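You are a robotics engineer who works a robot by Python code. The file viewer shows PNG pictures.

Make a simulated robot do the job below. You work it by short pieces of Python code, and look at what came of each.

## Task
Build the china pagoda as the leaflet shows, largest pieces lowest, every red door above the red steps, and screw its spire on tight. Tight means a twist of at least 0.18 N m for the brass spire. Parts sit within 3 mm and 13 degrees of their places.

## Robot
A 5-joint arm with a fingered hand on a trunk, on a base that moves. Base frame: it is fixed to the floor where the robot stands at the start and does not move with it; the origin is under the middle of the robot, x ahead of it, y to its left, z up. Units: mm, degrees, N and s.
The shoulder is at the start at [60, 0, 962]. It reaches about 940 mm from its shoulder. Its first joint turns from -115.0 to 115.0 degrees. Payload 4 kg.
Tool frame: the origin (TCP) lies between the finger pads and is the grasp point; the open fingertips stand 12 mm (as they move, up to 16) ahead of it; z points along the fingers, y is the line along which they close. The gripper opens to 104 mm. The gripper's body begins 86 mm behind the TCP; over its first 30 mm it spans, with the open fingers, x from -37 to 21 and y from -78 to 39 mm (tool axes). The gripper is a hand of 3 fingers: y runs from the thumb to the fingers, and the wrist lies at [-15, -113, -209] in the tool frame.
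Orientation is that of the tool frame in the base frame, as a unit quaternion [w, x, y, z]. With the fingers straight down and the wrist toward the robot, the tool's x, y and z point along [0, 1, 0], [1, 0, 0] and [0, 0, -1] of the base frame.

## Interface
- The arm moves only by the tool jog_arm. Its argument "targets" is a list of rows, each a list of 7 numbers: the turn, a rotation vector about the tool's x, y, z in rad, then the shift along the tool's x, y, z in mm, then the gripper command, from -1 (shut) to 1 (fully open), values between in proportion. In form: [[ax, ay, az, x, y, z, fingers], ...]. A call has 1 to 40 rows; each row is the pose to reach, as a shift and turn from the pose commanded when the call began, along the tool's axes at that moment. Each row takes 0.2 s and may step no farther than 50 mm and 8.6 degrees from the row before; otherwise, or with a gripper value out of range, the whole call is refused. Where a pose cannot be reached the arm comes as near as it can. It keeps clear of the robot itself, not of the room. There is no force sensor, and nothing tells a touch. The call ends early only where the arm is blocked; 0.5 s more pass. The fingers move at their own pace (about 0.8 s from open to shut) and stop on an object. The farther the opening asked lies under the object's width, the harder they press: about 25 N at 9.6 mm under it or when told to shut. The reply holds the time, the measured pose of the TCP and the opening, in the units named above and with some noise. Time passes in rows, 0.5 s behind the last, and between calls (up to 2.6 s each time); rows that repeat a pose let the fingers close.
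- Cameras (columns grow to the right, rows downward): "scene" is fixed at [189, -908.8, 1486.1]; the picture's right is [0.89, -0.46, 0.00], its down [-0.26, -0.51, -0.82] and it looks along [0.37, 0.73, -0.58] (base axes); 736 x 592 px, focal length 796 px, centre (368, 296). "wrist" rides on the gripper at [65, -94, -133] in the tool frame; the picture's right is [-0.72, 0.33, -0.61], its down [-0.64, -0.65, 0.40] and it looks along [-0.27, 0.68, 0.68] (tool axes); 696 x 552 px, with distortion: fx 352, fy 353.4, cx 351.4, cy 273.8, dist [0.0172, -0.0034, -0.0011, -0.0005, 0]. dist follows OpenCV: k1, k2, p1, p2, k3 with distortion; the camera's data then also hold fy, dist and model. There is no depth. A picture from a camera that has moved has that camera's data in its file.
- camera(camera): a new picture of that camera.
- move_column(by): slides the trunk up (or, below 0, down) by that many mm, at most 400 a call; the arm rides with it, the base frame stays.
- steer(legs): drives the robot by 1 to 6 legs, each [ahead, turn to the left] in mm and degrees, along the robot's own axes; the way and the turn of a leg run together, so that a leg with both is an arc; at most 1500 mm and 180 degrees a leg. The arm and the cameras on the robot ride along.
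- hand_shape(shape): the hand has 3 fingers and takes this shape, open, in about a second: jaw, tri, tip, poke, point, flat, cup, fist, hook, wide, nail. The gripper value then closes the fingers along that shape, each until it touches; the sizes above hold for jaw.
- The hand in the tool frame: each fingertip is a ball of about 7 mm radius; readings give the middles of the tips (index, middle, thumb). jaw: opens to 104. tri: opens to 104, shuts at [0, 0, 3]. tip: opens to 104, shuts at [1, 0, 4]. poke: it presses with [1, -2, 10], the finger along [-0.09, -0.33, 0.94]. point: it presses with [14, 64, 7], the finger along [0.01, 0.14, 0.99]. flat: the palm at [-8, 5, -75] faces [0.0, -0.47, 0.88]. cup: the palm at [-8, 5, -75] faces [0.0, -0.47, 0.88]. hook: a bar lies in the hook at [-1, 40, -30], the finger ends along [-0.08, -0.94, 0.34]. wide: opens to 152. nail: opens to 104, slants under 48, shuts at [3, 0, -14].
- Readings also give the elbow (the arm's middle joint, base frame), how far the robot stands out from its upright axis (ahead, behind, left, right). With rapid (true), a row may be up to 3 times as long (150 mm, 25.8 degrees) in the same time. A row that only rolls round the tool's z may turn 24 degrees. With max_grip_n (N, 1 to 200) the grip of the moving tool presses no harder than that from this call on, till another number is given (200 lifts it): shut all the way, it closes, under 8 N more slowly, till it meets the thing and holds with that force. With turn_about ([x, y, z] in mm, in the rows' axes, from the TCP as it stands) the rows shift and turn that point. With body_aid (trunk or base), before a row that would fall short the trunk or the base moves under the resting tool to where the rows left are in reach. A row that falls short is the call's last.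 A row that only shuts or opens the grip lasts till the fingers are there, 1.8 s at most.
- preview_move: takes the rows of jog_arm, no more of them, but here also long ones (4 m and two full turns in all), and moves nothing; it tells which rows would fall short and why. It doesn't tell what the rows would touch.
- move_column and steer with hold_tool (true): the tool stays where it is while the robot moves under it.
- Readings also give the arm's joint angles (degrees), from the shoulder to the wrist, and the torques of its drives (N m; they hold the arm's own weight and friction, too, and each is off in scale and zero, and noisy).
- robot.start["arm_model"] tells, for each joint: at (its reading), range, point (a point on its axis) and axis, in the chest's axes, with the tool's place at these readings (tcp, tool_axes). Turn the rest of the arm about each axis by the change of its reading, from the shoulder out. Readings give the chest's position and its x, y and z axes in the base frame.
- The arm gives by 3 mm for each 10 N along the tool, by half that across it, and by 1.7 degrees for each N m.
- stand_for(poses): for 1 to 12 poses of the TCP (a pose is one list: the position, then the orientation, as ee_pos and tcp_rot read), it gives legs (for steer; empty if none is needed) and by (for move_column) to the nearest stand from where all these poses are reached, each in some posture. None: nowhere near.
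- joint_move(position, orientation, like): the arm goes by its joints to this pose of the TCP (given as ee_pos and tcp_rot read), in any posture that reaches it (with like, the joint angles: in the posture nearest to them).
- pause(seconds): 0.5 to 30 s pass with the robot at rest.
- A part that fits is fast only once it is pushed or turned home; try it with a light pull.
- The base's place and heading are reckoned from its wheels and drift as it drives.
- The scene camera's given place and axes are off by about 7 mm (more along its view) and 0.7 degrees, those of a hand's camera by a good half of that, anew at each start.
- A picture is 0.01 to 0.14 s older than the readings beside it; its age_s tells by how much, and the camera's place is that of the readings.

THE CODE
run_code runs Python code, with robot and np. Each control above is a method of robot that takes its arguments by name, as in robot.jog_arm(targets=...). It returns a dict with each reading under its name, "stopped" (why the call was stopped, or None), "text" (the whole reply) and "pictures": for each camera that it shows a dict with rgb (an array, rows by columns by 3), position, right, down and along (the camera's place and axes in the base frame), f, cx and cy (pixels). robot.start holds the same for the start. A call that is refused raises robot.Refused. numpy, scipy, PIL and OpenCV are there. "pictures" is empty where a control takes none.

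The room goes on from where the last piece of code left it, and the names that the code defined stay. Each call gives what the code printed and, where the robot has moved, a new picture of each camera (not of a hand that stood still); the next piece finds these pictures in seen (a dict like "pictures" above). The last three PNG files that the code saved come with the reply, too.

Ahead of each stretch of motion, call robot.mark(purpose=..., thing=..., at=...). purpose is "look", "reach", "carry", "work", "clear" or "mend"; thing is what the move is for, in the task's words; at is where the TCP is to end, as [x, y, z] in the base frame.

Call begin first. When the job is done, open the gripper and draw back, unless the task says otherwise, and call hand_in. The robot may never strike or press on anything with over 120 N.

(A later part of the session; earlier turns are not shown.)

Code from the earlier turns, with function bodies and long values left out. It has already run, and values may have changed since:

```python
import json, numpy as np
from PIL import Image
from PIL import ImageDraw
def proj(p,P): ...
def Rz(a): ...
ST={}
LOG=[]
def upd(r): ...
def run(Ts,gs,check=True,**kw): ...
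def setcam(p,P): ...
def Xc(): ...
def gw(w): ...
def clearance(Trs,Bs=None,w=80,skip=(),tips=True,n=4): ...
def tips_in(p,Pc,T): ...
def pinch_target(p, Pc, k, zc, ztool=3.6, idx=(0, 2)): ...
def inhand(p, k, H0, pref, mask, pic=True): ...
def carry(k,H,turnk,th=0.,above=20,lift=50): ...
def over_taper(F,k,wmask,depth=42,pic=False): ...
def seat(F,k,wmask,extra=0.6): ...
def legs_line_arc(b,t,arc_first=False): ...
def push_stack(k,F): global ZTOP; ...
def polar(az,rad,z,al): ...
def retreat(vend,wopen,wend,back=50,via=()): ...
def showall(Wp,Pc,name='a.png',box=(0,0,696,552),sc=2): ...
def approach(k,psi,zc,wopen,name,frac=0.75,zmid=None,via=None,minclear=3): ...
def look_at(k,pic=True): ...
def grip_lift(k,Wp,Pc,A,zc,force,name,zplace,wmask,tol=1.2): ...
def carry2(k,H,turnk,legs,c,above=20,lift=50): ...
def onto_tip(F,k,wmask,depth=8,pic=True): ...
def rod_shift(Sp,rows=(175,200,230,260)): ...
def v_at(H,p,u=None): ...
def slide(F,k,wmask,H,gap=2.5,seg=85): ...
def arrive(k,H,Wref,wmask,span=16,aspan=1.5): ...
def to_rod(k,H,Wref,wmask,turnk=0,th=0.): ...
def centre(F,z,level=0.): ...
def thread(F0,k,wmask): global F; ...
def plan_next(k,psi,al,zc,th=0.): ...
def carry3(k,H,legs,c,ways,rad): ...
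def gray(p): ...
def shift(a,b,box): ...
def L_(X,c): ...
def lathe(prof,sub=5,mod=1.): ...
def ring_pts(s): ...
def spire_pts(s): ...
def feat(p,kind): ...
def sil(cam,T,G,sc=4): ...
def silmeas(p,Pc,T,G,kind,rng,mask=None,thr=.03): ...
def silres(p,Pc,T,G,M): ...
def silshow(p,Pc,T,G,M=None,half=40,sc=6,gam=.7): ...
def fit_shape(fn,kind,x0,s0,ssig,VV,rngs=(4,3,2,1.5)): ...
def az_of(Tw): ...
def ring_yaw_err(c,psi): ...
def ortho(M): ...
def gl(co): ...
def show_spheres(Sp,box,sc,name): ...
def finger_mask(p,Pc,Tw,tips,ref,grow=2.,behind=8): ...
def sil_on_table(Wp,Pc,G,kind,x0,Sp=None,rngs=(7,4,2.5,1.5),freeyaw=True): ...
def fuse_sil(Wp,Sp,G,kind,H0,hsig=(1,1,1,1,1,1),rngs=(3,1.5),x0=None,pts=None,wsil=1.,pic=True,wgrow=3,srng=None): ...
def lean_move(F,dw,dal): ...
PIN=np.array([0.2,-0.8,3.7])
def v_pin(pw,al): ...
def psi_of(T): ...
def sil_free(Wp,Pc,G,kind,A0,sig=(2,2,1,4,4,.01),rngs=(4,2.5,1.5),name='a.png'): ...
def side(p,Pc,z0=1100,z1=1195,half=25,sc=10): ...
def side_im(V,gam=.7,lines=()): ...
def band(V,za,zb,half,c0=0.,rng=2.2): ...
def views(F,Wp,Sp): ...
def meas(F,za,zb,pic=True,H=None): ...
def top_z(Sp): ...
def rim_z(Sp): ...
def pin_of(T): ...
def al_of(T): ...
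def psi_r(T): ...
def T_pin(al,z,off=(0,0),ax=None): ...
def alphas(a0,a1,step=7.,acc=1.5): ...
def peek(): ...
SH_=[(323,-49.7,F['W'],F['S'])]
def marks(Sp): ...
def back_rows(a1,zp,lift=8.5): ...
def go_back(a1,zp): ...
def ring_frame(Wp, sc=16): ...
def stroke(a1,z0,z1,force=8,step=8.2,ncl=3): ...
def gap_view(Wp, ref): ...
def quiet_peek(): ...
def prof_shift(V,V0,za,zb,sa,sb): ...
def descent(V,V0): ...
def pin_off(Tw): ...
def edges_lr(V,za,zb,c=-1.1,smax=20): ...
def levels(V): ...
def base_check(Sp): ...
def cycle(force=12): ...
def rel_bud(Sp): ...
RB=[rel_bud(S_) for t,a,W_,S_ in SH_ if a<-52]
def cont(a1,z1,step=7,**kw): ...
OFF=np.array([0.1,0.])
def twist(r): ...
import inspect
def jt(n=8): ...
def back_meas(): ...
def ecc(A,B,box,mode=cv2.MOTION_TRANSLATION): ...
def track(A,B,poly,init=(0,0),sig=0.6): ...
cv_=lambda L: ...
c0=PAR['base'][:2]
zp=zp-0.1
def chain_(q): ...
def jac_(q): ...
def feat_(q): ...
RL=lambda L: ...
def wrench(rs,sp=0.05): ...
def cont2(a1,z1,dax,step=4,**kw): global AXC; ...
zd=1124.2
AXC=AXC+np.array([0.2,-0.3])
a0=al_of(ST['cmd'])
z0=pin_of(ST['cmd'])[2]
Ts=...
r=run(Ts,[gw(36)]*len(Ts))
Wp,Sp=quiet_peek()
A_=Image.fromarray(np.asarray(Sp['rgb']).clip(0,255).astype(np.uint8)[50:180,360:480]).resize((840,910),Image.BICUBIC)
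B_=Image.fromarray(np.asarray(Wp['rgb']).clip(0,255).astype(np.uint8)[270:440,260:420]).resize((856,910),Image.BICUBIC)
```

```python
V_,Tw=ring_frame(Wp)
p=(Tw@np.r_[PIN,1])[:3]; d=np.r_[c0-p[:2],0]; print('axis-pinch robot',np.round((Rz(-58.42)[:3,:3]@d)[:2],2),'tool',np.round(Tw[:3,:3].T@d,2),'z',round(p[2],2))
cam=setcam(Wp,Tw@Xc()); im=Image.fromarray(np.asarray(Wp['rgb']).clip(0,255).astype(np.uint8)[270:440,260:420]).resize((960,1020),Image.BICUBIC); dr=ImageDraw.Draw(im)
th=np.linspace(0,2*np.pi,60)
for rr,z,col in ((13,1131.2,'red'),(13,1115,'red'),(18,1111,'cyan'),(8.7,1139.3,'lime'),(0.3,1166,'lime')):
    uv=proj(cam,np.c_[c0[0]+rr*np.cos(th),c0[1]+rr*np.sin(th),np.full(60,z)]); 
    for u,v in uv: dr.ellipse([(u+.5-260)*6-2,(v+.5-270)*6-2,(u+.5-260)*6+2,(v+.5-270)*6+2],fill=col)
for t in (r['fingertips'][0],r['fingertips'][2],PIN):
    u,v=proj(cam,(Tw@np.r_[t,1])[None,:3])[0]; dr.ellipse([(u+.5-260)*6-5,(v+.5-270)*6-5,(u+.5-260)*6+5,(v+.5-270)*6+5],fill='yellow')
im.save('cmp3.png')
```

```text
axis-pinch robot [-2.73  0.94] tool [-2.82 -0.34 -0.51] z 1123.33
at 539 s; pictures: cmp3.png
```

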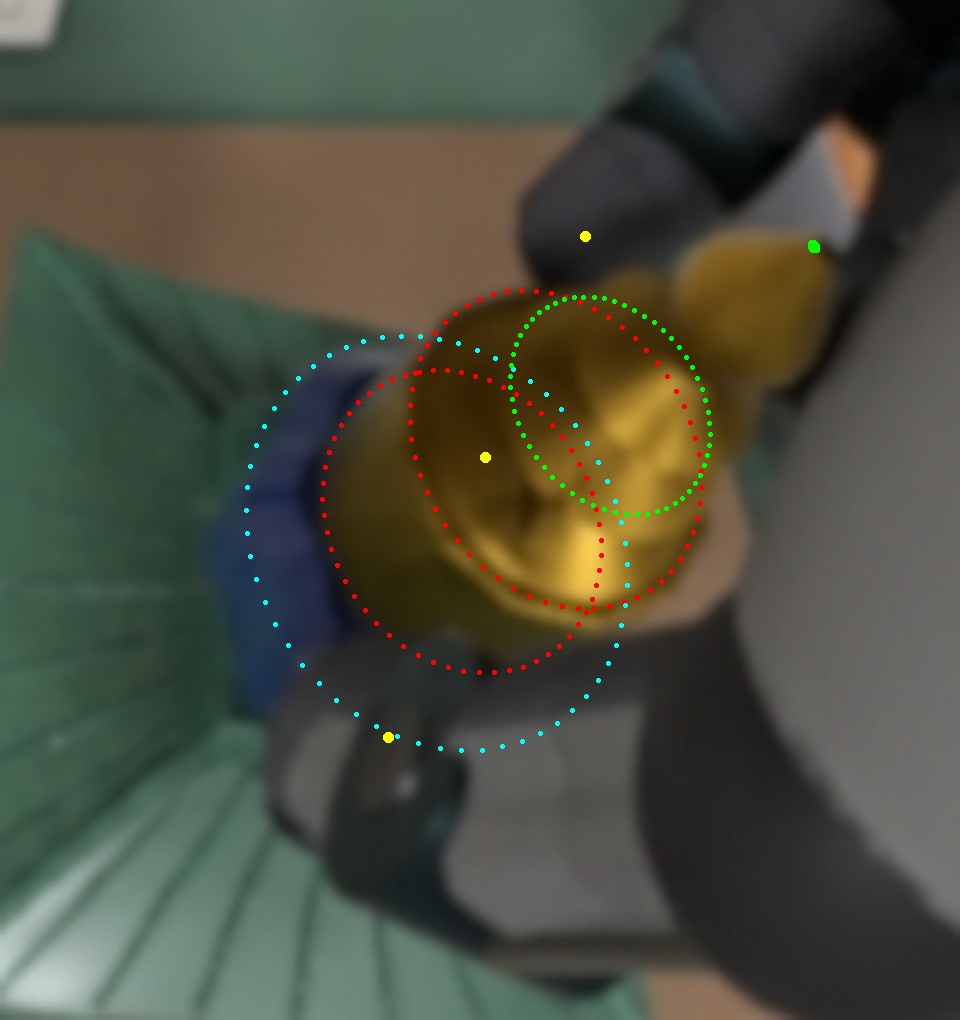

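View /workdir/runs/start0/cmp3.png

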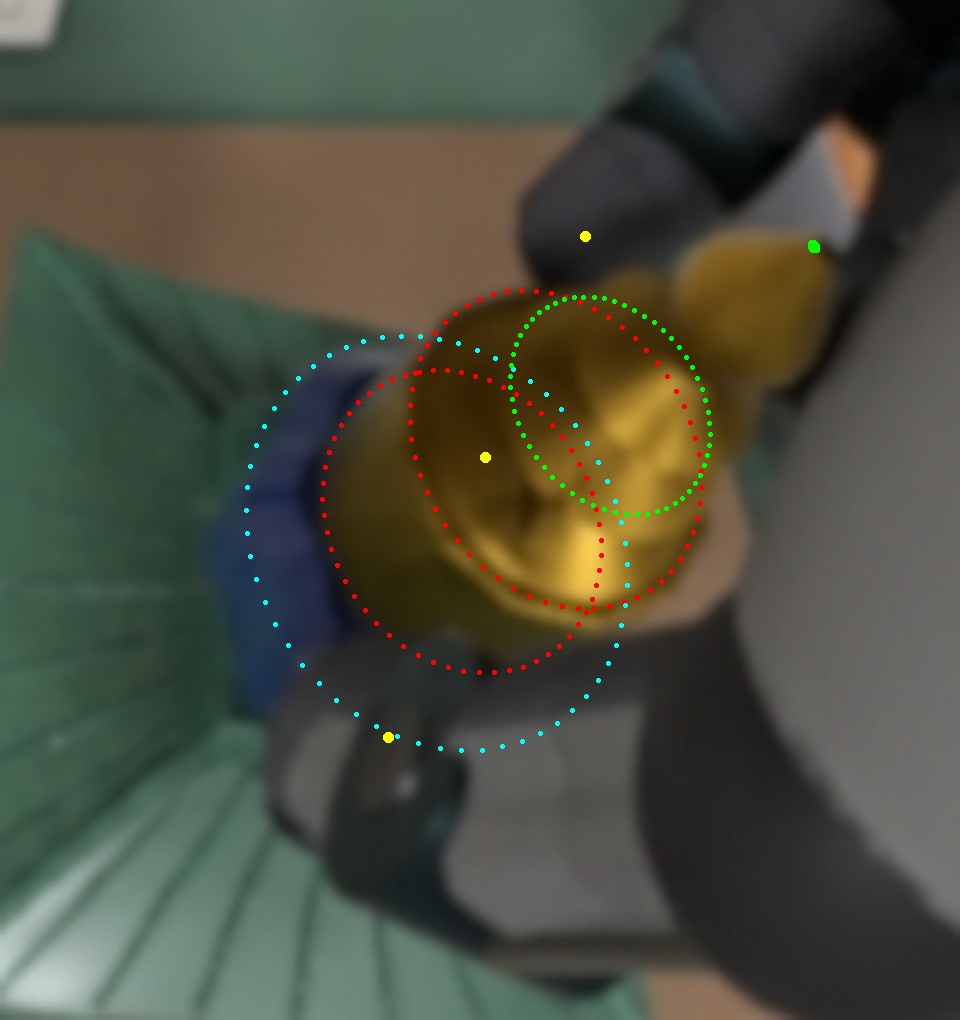

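```python
A0=AXC.copy(); AXC=AXC+np.array([-2.5,0.8])
als,fr=alphas(10,20,step=3.5)
Ts=[T_pin(10,zd+.1,OFF,ax=(A0+AXC)/2),T_pin(10,zd+.3,OFF)]+[T_pin(10,zd+.3,OFF)]*3+[T_pin(a,zd+.3,OFF) for a in als]
gs=[gw(35),gw(32)]+[-1]*(len(Ts)-2)
robot.mark(purpose='work',thing='brass spire',at=[630,-183,1127])
r=run(Ts,gs,max_grip_n=22); print(len(Ts),'turn',round(psi_of(Ts[-1])-psi_of(Ts[0]),1),r['joint torques'],r['fingertips']); print(wrench([r]))
Wp,Sp=quiet_peek(); base_check(Sp)
def closeup(Wp,Sp):
    A_=Image.fromarray(np.asarray(Sp['rgb']).clip(0,255).astype(np.uint8)[50:180,360:480]).resize((840,910),Image.BICUBIC)
    B_=Image.fromarray(np.asarray(Wp['rgb']).clip(0,255).astype(np.uint8)[270:440,260:420]).resize((856,910),Image.BICUBIC)
    Image.fromarray(np.hstack([np.array(A_),np.array(B_)])).save('cu%d.png'%len(SH_))
closeup(Wp,Sp)
```

```text
t 541.7 stop None tcpW [ 628.74 -184.72 1126.7 ] err [ 0.38 -0.32 -1.21] [-0.08  0.03  0.11] w 24.1 q [90.5 27.8 75.7 35.2 31.2] cz 1082.5
11 turn -12.2 [0.78, -19.28, 1.41, -10.16, -0.12, -1.37, 0.11] [[8.8, 16.3, 3.5], [-8.9, -1.6, -58.2], [0.0, -16.6, 2.4]]
('F', [-1.1, -1.8, 2.5], 'twist', np.float64(0.027), '+-', np.float64(0.065), 'piv', np.float64(-0.002), np.float64(0.004), 'd', [0.79, -1.36, -1.8, -0.66, 0.09], 'row7', [0.024, -0.025, 0.022, 0.751, 0.601, 0.273])
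moved px [('baseL', [-1.649999976158142, 1.6100000143051147]), ('baseR', [-1.3200000524520874, 2.059999942779541]), ('R5L', [-1.7100000381469727, 0.8199999928474426]), ('R5R', [0.5799999833106995, 3.049999952316284]), ('leaflet', [0.0, -0.0])]
at 542 s; pictures: scene, wrist, cu47.png
```

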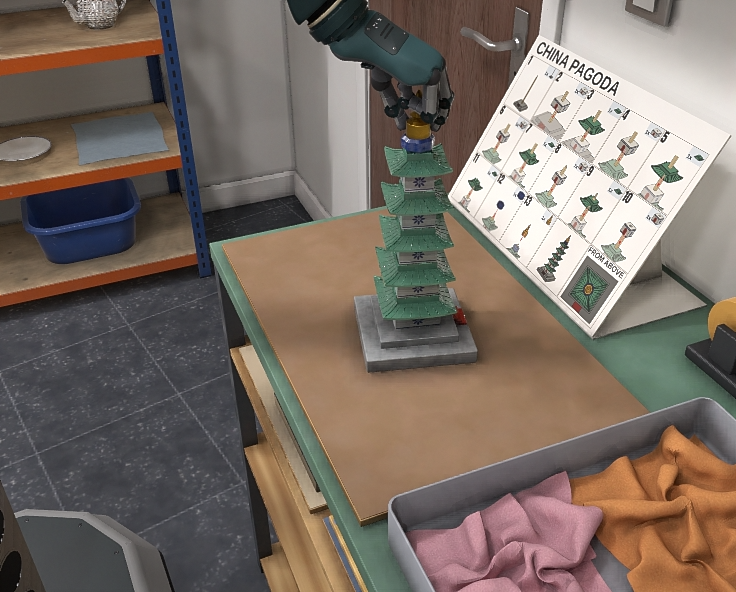

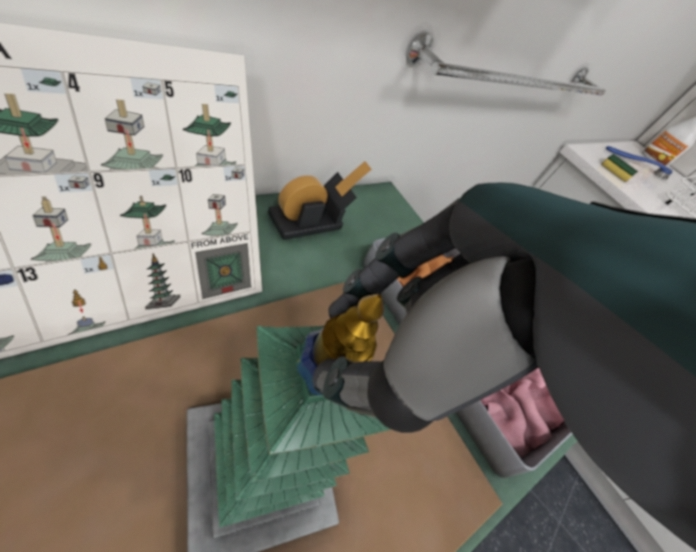

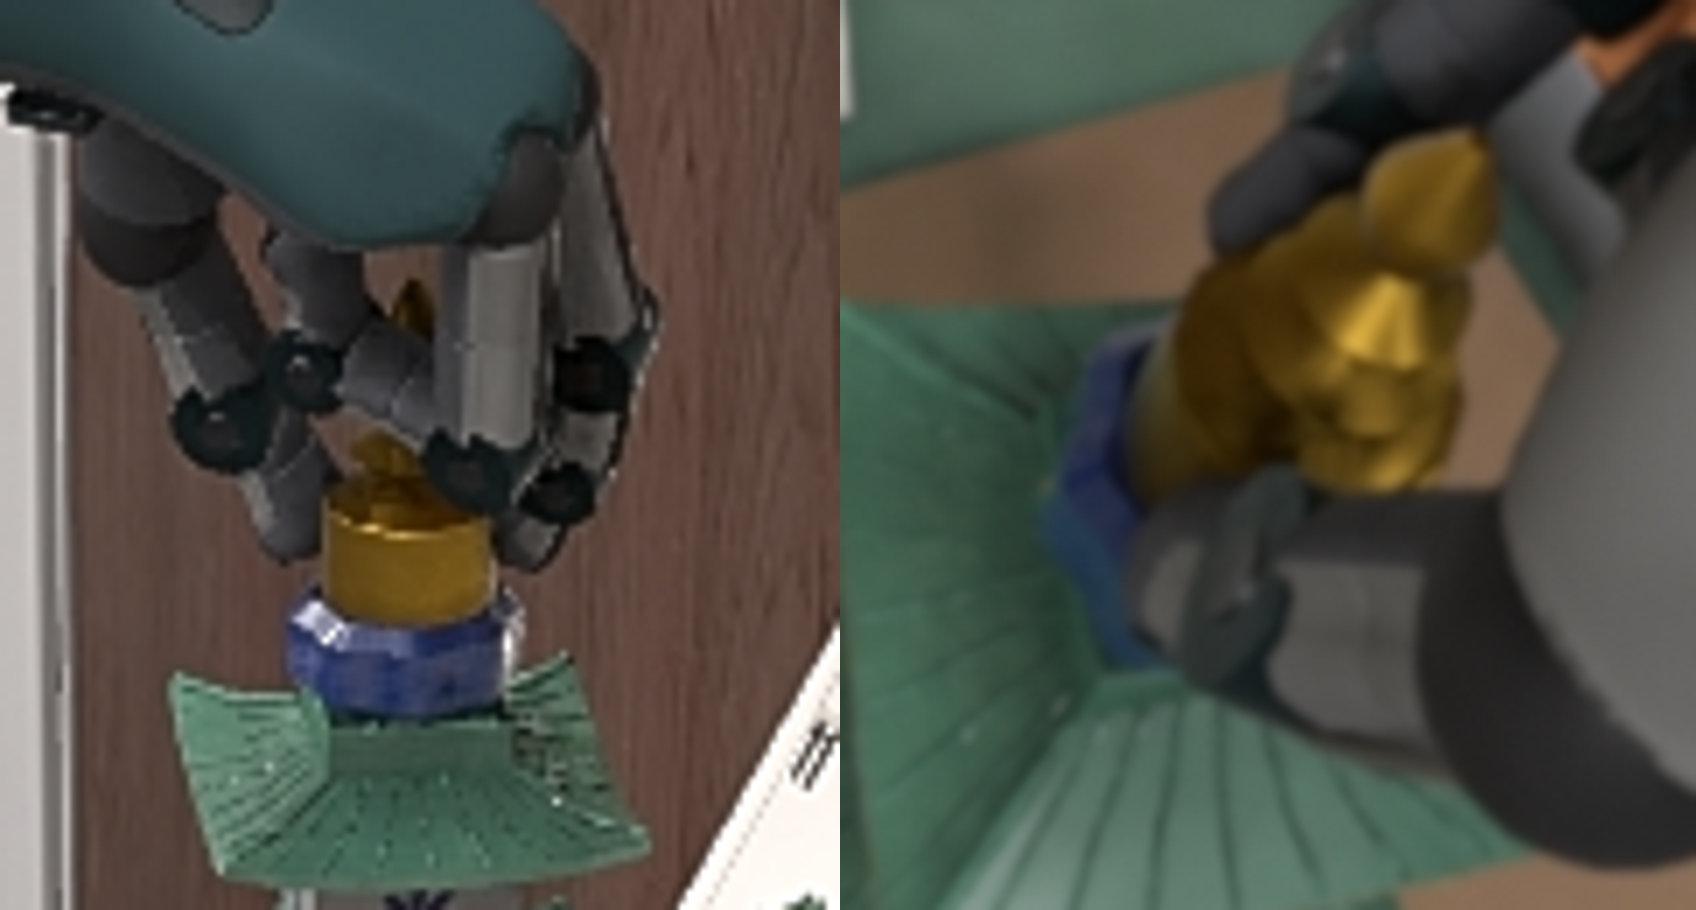

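```python
for i,L in enumerate(LOG):
    r_=RL(L)
    if r_.get('shape')!='tip' and r_['width']<50: print(i,r_.get('shape'),r_['width'],r_['fingertips'])
a0=al_of(ST['cmd']); z0=pin_of(ST['cmd'])[2]
Ts=[T_pin(a0,z0,OFF),T_pin(a0,z0+1,OFF)]+[T_pin(a,z0+dz,OFF) for a,dz in ((19,7),(17,17),(14,28),(11,36),(9,40))]
gs=[gw(40),gw(44),gw(52),gw(62),gw(72),gw(80),gw(86)]
robot.mark(purpose='mend',thing='brass spire',at=[629,-185,1167])
r=run(Ts,gs); print(r['fingertips'])
r=robot.hand_shape(shape='jaw'); upd(r); ST['g']=1; print(r['fingertips'],r['width'],r['joint torques'],r['stopped'])
Wp,Sp=quiet_peek(); base_check(Sp); print('RB',round(rel_bud(Sp)-RB[0],2))
```

```text
8 jaw 48.0 [[6.1, 28.0, 3.4], [-11.7, 33.5, 4.9], [-0.3, -33.0, 3.3]]
9 jaw 45.4 [[6.1, 28.0, 3.4], [-11.3, 33.9, 4.9], [-0.3, -33.0, 3.3]]
14 jaw 48.8 [[5.8, 31.8, 3.4], [-10.6, 32.5, 3.4], [0.5, -34.2, 3.3]]
15 jaw 48.8 [[5.8, 31.8, 3.4], [-10.6, 32.5, 3.4], [0.5, -34.2, 3.3]]
16 jaw 48.8 [[5.8, 31.8, 3.4], [-10.6, 32.5, 3.4], [0.5, -34.2, 3.3]]
17 jaw 48.9 [[5.8, 31.8, 3.4], [-10.6, 32.5, 3.4], [0.5, -34.2, 3.3]]
18 jaw 48.9 [[5.8, 31.8, 3.4], [-10.6, 32.5, 3.4], [-1.1, -35.6, 3.0]]
19 jaw 48.7 [[5.8, 31.8, 3.4], [-10.6, 32.5, 3.4], [0.3, -35.1, 2.1]]
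t 544.2 stop None tcpW [ 629.04 -186.24 1167.2 ] err [-1.34 -0.99 -0.92] [-0.   -0.12 -0.05] w 89.7 q [89.9 31.3 61.5 49.3 14.5] cz 1082.5
[[0.1, 50.0, 4.5], [-9.6, -3.5, -46.9], [-0.4, -51.2, 4.5]]
[[5.9, 53.8, 4.1], [-10.9, 52.1, 5.0], [-0.1, -58.9, 1.6]] 100.4 [0.06, -18.7, 1.59, -8.21, -0.15, -0.71, 0.01] None
moved px [('baseL', [-1.659999966621399, 1.5700000524520874]), ('baseR', [-1.3600000143051147, 1.840000033378601]), ('R5L', [-1.7999999523162842, 0.8100000023841858]), ('R5R', [0.6100000143051147, 2.819999933242798]), ('leaflet', [0.009999999776482582, 0.0])]
RB -3.1
at 545 s; pictures: scene, wrist
```

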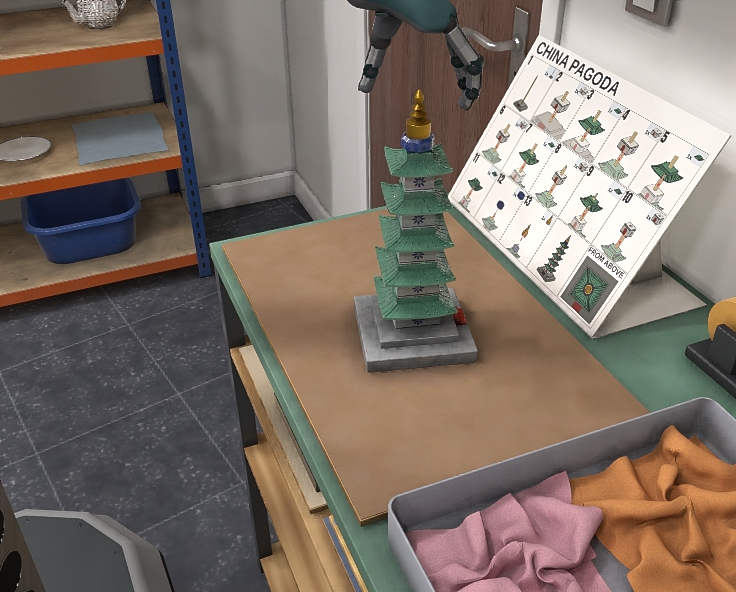

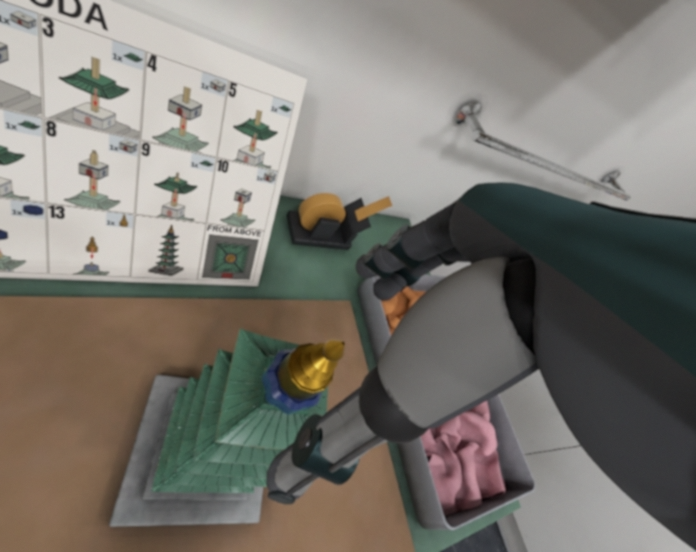

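```python
PIN=np.array([-2.5,0.3,3.6]); zd=1125.0
a0=al_of(ST['cmd']); p0=pin_of(ST['cmd']); als,fr=alphas(a0,-18,step=6.5,acc=1.5)
Ts=[T_pin(a,p0[2]+(zd-p0[2])*f,OFF,ax=p0[:2]+(AXC-p0[:2])*min(1,2*f)) for a,f in zip(als,fr)]
gs=[gw(88+(38-88)*f) for f in fr]
clearance(Ts+[T_pin(a,zd,OFF) for a in (-10,0,10,20,30)],w=38,skip=('spire','ring'))
robot.mark(purpose='reach',thing='brass spire',at=[628,-184,1128])
r=run(Ts,gs); print(len(Ts),r['joint torques'],r['fingertips']); print(wrench([r]))
Wp,Sp=quiet_peek(); base_check(Sp); closeup(Wp,Sp)
V_,Tw=ring_frame(Wp)
p=(Tw@np.r_[PIN,1])[:3]; d=np.r_[c0-p[:2],0]; print('axis-pinch robot',np.round((Rz(-58.42)[:3,:3]@d)[:2],2),'tool',np.round(Tw[:3,:3].T@d,2),'z',round(p[2],2))
```

```text
clear [('rod', 11.0, 8, 43), ('R5', 16.8, 13, 47), ('S5', 36.0, 13, 47), ('R4', 61.9, 13, 47)] reach 635
t 547.4 stop None tcpW [ 629.81 -182.08 1127.7 ] err [-1.3  -1.93  0.05] [-0.02  0.02  0.07] w 38.0 q [ 87.2  30.3  69.7  39.4 -28.4] cz 1083.4
9 [0.01, -18.56, 1.34, -8.51, -0.14, -0.54, 0.07] [[5.3, 22.4, 2.7], [-11.7, 26.1, 3.3], [-0.2, -24.8, 3.0]]
('F', [-0.0, 0.5, 0.3], 'twist', np.float64(0.029), '+-', np.float64(0.062), 'piv', np.float64(0.001), np.float64(0.003), 'd', [0.02, -0.03, -0.13, 0.08, 0.02], 'row7', [0.038, 0.007, -0.004, 0.759, 0.602, -0.247])
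moved px [('baseL', [-1.6399999856948853, 1.4800000190734863]), ('baseR', [-1.3799999952316284, 1.6799999475479126]), ('R5L', [-1.7599999904632568, 0.8799999952316284]), ('R5R', [-0.9100000262260437, 2.4200000762939453]), ('leaflet', [-0.019999999552965164, 0.0])]
axis-pinch robot [0.47 1.28] tool [ 0.93 -0.95 -0.3 ] z 1124.16
at 547 s; pictures: scene, wrist, cu49.png
```

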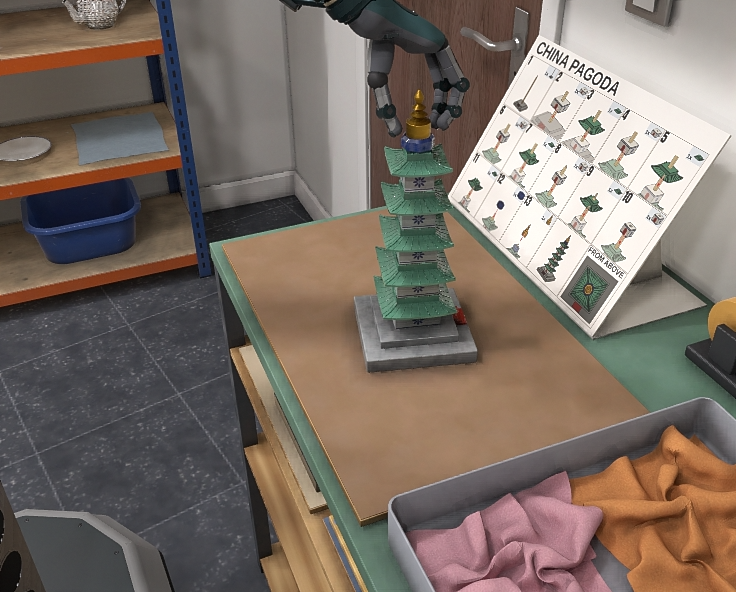

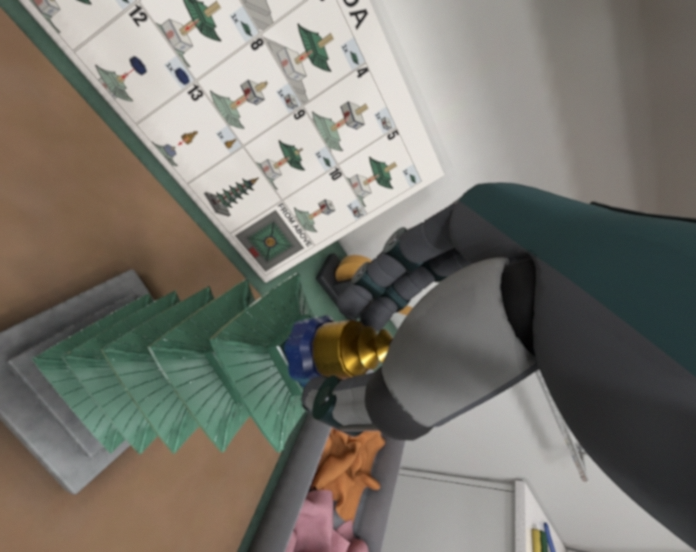

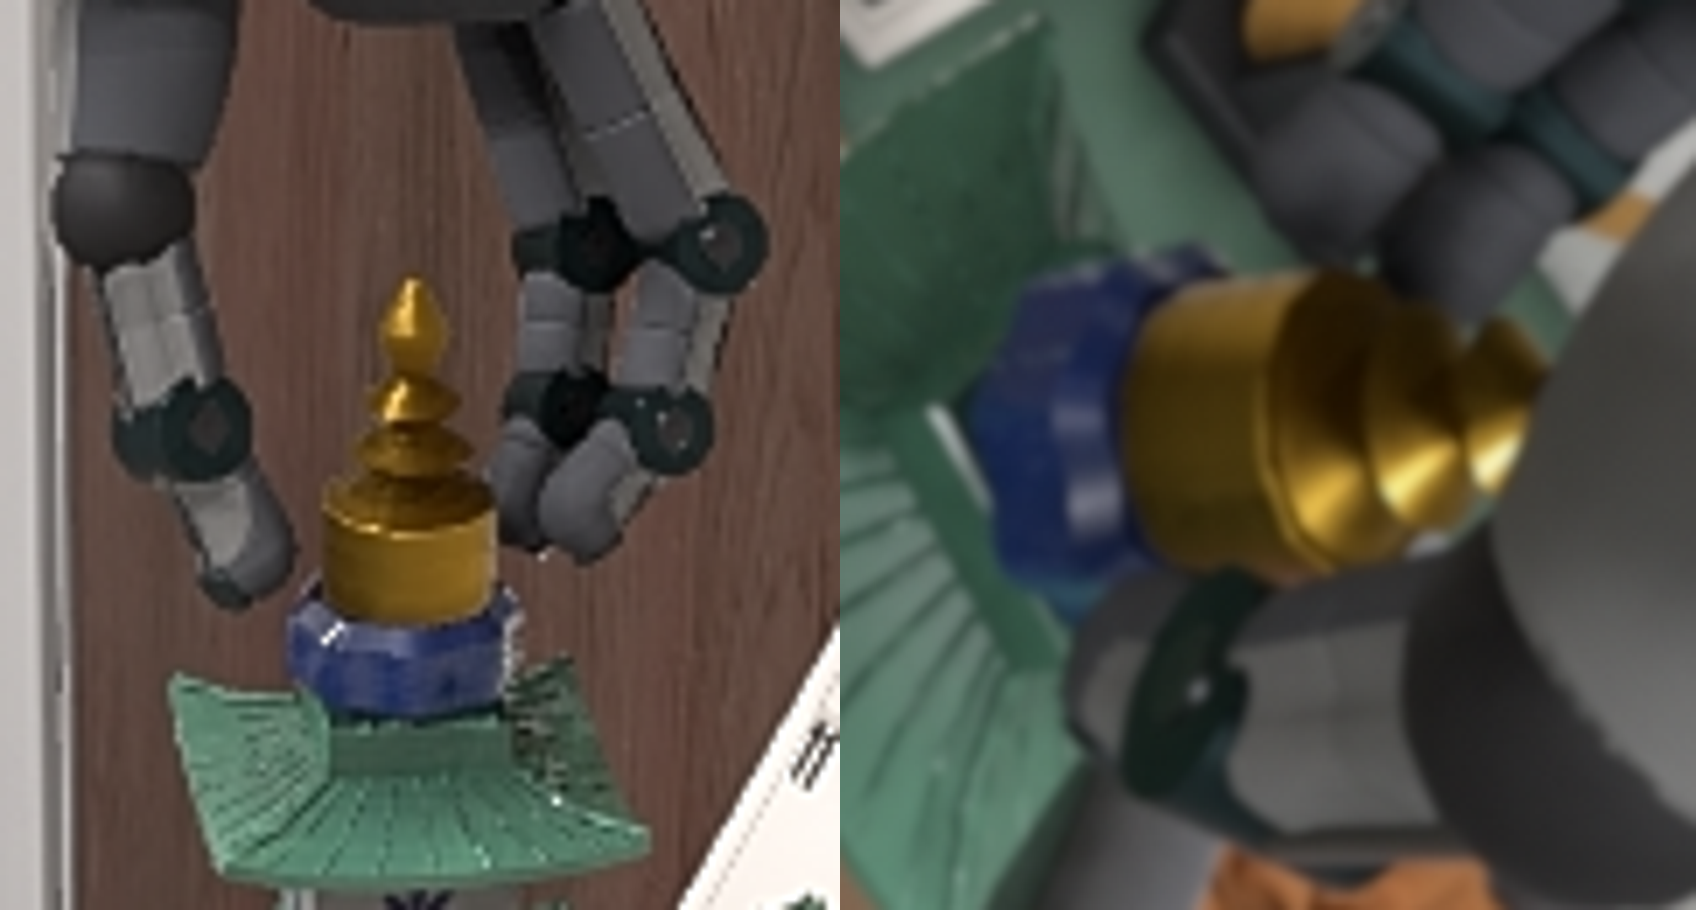

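```python
AXC=AXC+np.array([0.3,0.6])
als,fr=alphas(-18,-8,step=3.5)
Ts=[T_pin(-18,zd,OFF)]*4+[T_pin(a,zd,OFF) for a in als]
robot.mark(purpose='work',thing='brass spire',at=[629,-182,1128])
r=run(Ts,[-1]*len(Ts),max_grip_n=25); print(len(Ts),'turn',round(psi_of(Ts[-1])-psi_of(Ts[0]),1),r['joint torques'],r['fingertips']); print(wrench([r]))
Wp,Sp=quiet_peek(); base_check(Sp); closeup(Wp,Sp)
```

```text
t 550.3 stop None tcpW [ 631.14 -180.06 1127.6 ] err [ 0.32 -1.73 -0.62] [ 0.19 -0.05 -0.32] w 19.3 q [ 88.   32.3  65.5  44.5 -13.3] cz 1083.4
11 turn -12.7 [3.06, -21.36, 1.3, -10.04, -0.13, -0.96, -0.08] [[5.3, 13.9, 3.5], [-11.5, 18.1, 2.1], [-0.2, -16.3, 2.4]]
('F', [-4.4, 0.1, 3.6], 'twist', np.float64(0.055), '+-', np.float64(0.058), 'piv', np.float64(0.0), np.float64(0.001), 'd', [3.07, -2.35, -1.69, -0.35, -0.12], 'row7', [0.039, -0.002, 0.002, 0.791, 0.601, -0.112])
moved px [('baseL', [-1.6699999570846558, 1.5700000524520874]), ('baseR', [-1.350000023841858, 1.8600000143051147]), ('R5L', [-1.6699999570846558, 0.949999988079071]), ('R5R', [0.41999998688697815, 3.25]), ('leaflet', [-0.0, 0.009999999776482582])]
at 550 s; pictures: scene, wrist, cu50.png
```

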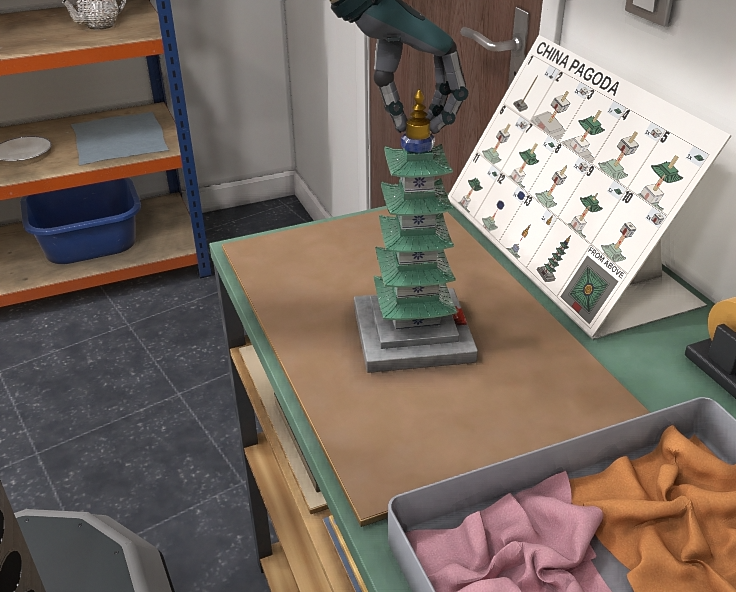

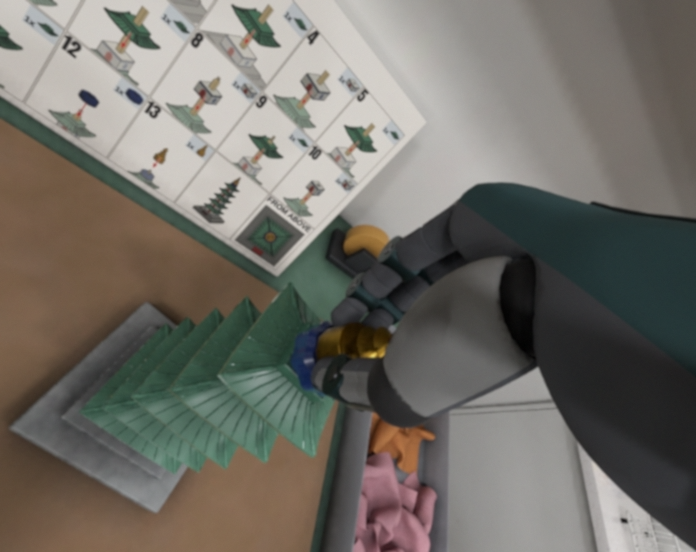

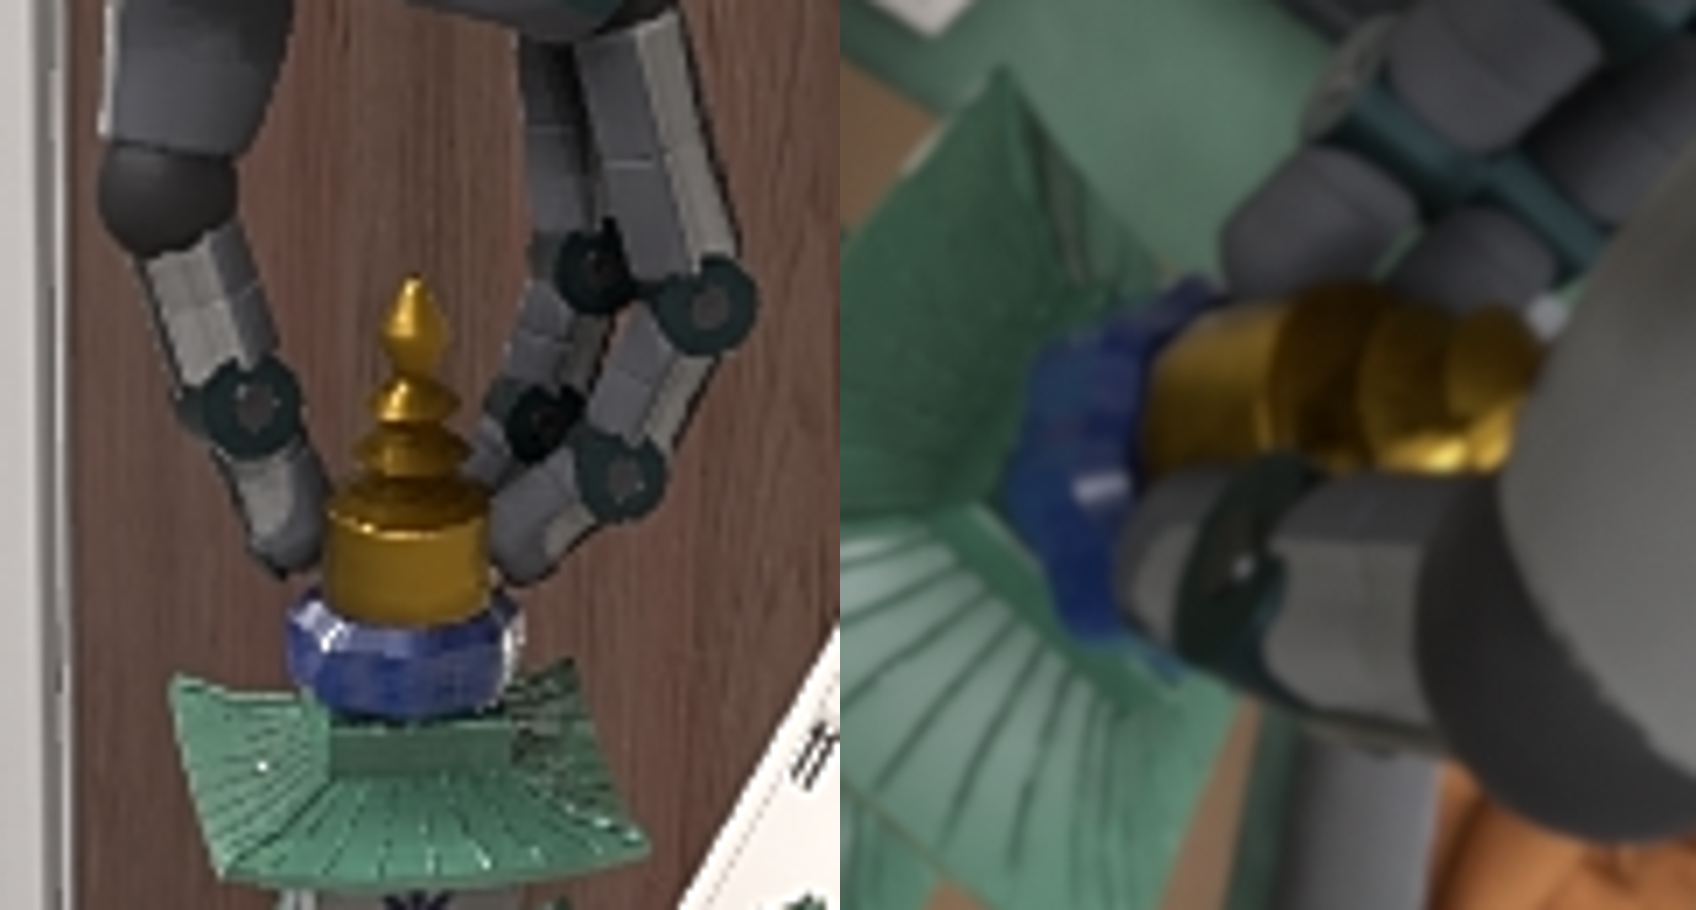

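```python
r=cont2(7,zd-0.6,(0.7,0),step=5)
Wp,Sp=quiet_peek(); base_check(Sp); closeup(Wp,Sp)
```

```text
t 552.1 stop None tcpW [ 631.97 -181.22 1128.7 ] err [ 0.03 -0.13  0.42] [-0.13 -0.13 -0.01] w 19.8 q [89.3 31.4 67.7 43.3 11.5] cz 1082.4
7 turn -20.9 [3.99, -20.05, 1.37, -7.96, -0.15, -0.03, -0.01] [[5.3, 13.9, 3.5], [-11.5, 18.1, 2.1], [1.3, -15.6, 1.9]]
('F', [-5.7, 3.7, 1.3], 'twist', np.float64(0.242), '+-', np.float64(0.059), 'piv', np.float64(0.001), np.float64(-0.003), 'd', [4.0, -1.24, 0.38, 0.61, -0.04], 'row7', [0.034, -0.015, 0.012, 0.792, 0.602, 0.097])
moved px [('baseL', [-1.8200000524520874, 1.7300000190734863]), ('baseR', [-1.4500000476837158, 2.1500000953674316]), ('R5L', [-1.809999942779541, 1.149999976158142]), ('R5R', [0.4300000071525574, 0.9599999785423279]), ('leaflet', [-0.0, 0.0])]
at 552 s; pictures: scene, wrist, cu51.png
```

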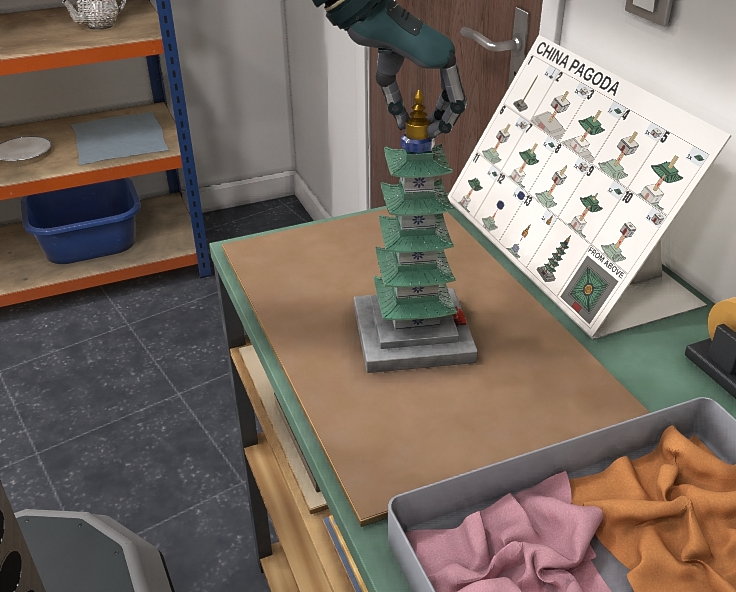

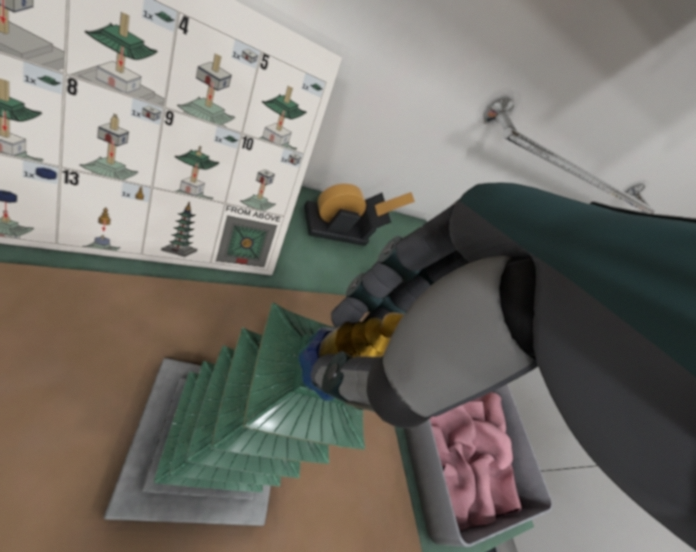

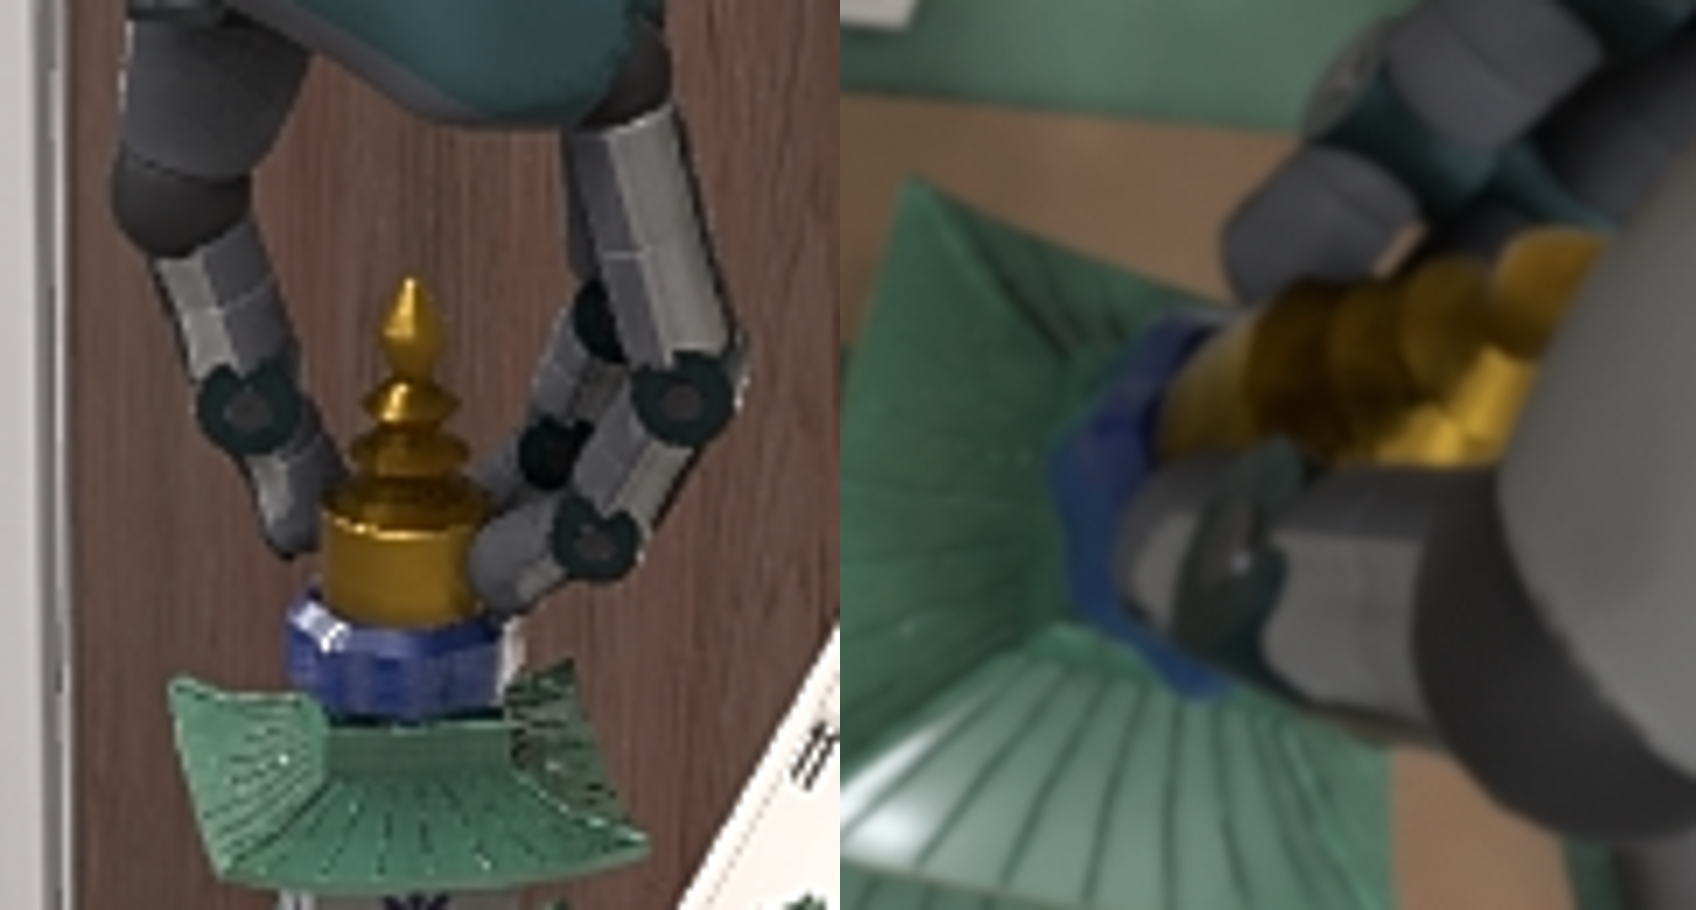

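```python
r=cont2(19,zd-0.3,(0.7,-0.7),step=4.5)
Wp,Sp=quiet_peek(); base_check(Sp); closeup(Wp,Sp)
```

```text
t 553.5 stop None tcpW [ 633.55 -183.12 1128.6 ] err [-0.66 -2.08 -0.32] [-0.51 -0.04 -0.28] w 14.4 q [90.1 28.2 74.6 35.9 29.5] cz 1082.4
6 turn -14.9 [4.55, -16.23, 1.54, -6.39, -0.16, 0.54, -0.16] [[7.6, 6.9, 0.6], [-10.1, 16.4, 4.8], [2.7, -10.2, 2.2]]
('F', [-6.6, 4.5, -2.3], 'twist', np.float64(0.18), '+-', np.float64(0.065), 'piv', np.float64(-0.003), np.float64(0.007), 'd', [4.56, 1.79, 1.98, 1.25, -0.18], 'row7', [0.026, -0.022, 0.019, 0.751, 0.607, 0.26])
moved px [('baseL', [-2.009999990463257, 2.130000114440918]), ('baseR', [-1.5199999809265137, 2.4800000190734863]), ('R5L', [-2.0299999713897705, 1.559999942779541]), ('R5R', [-0.27000001072883606, 0.6600000262260437]), ('leaflet', [0.0, -0.0])]
at 554 s; pictures: scene, wrist, cu52.png
```

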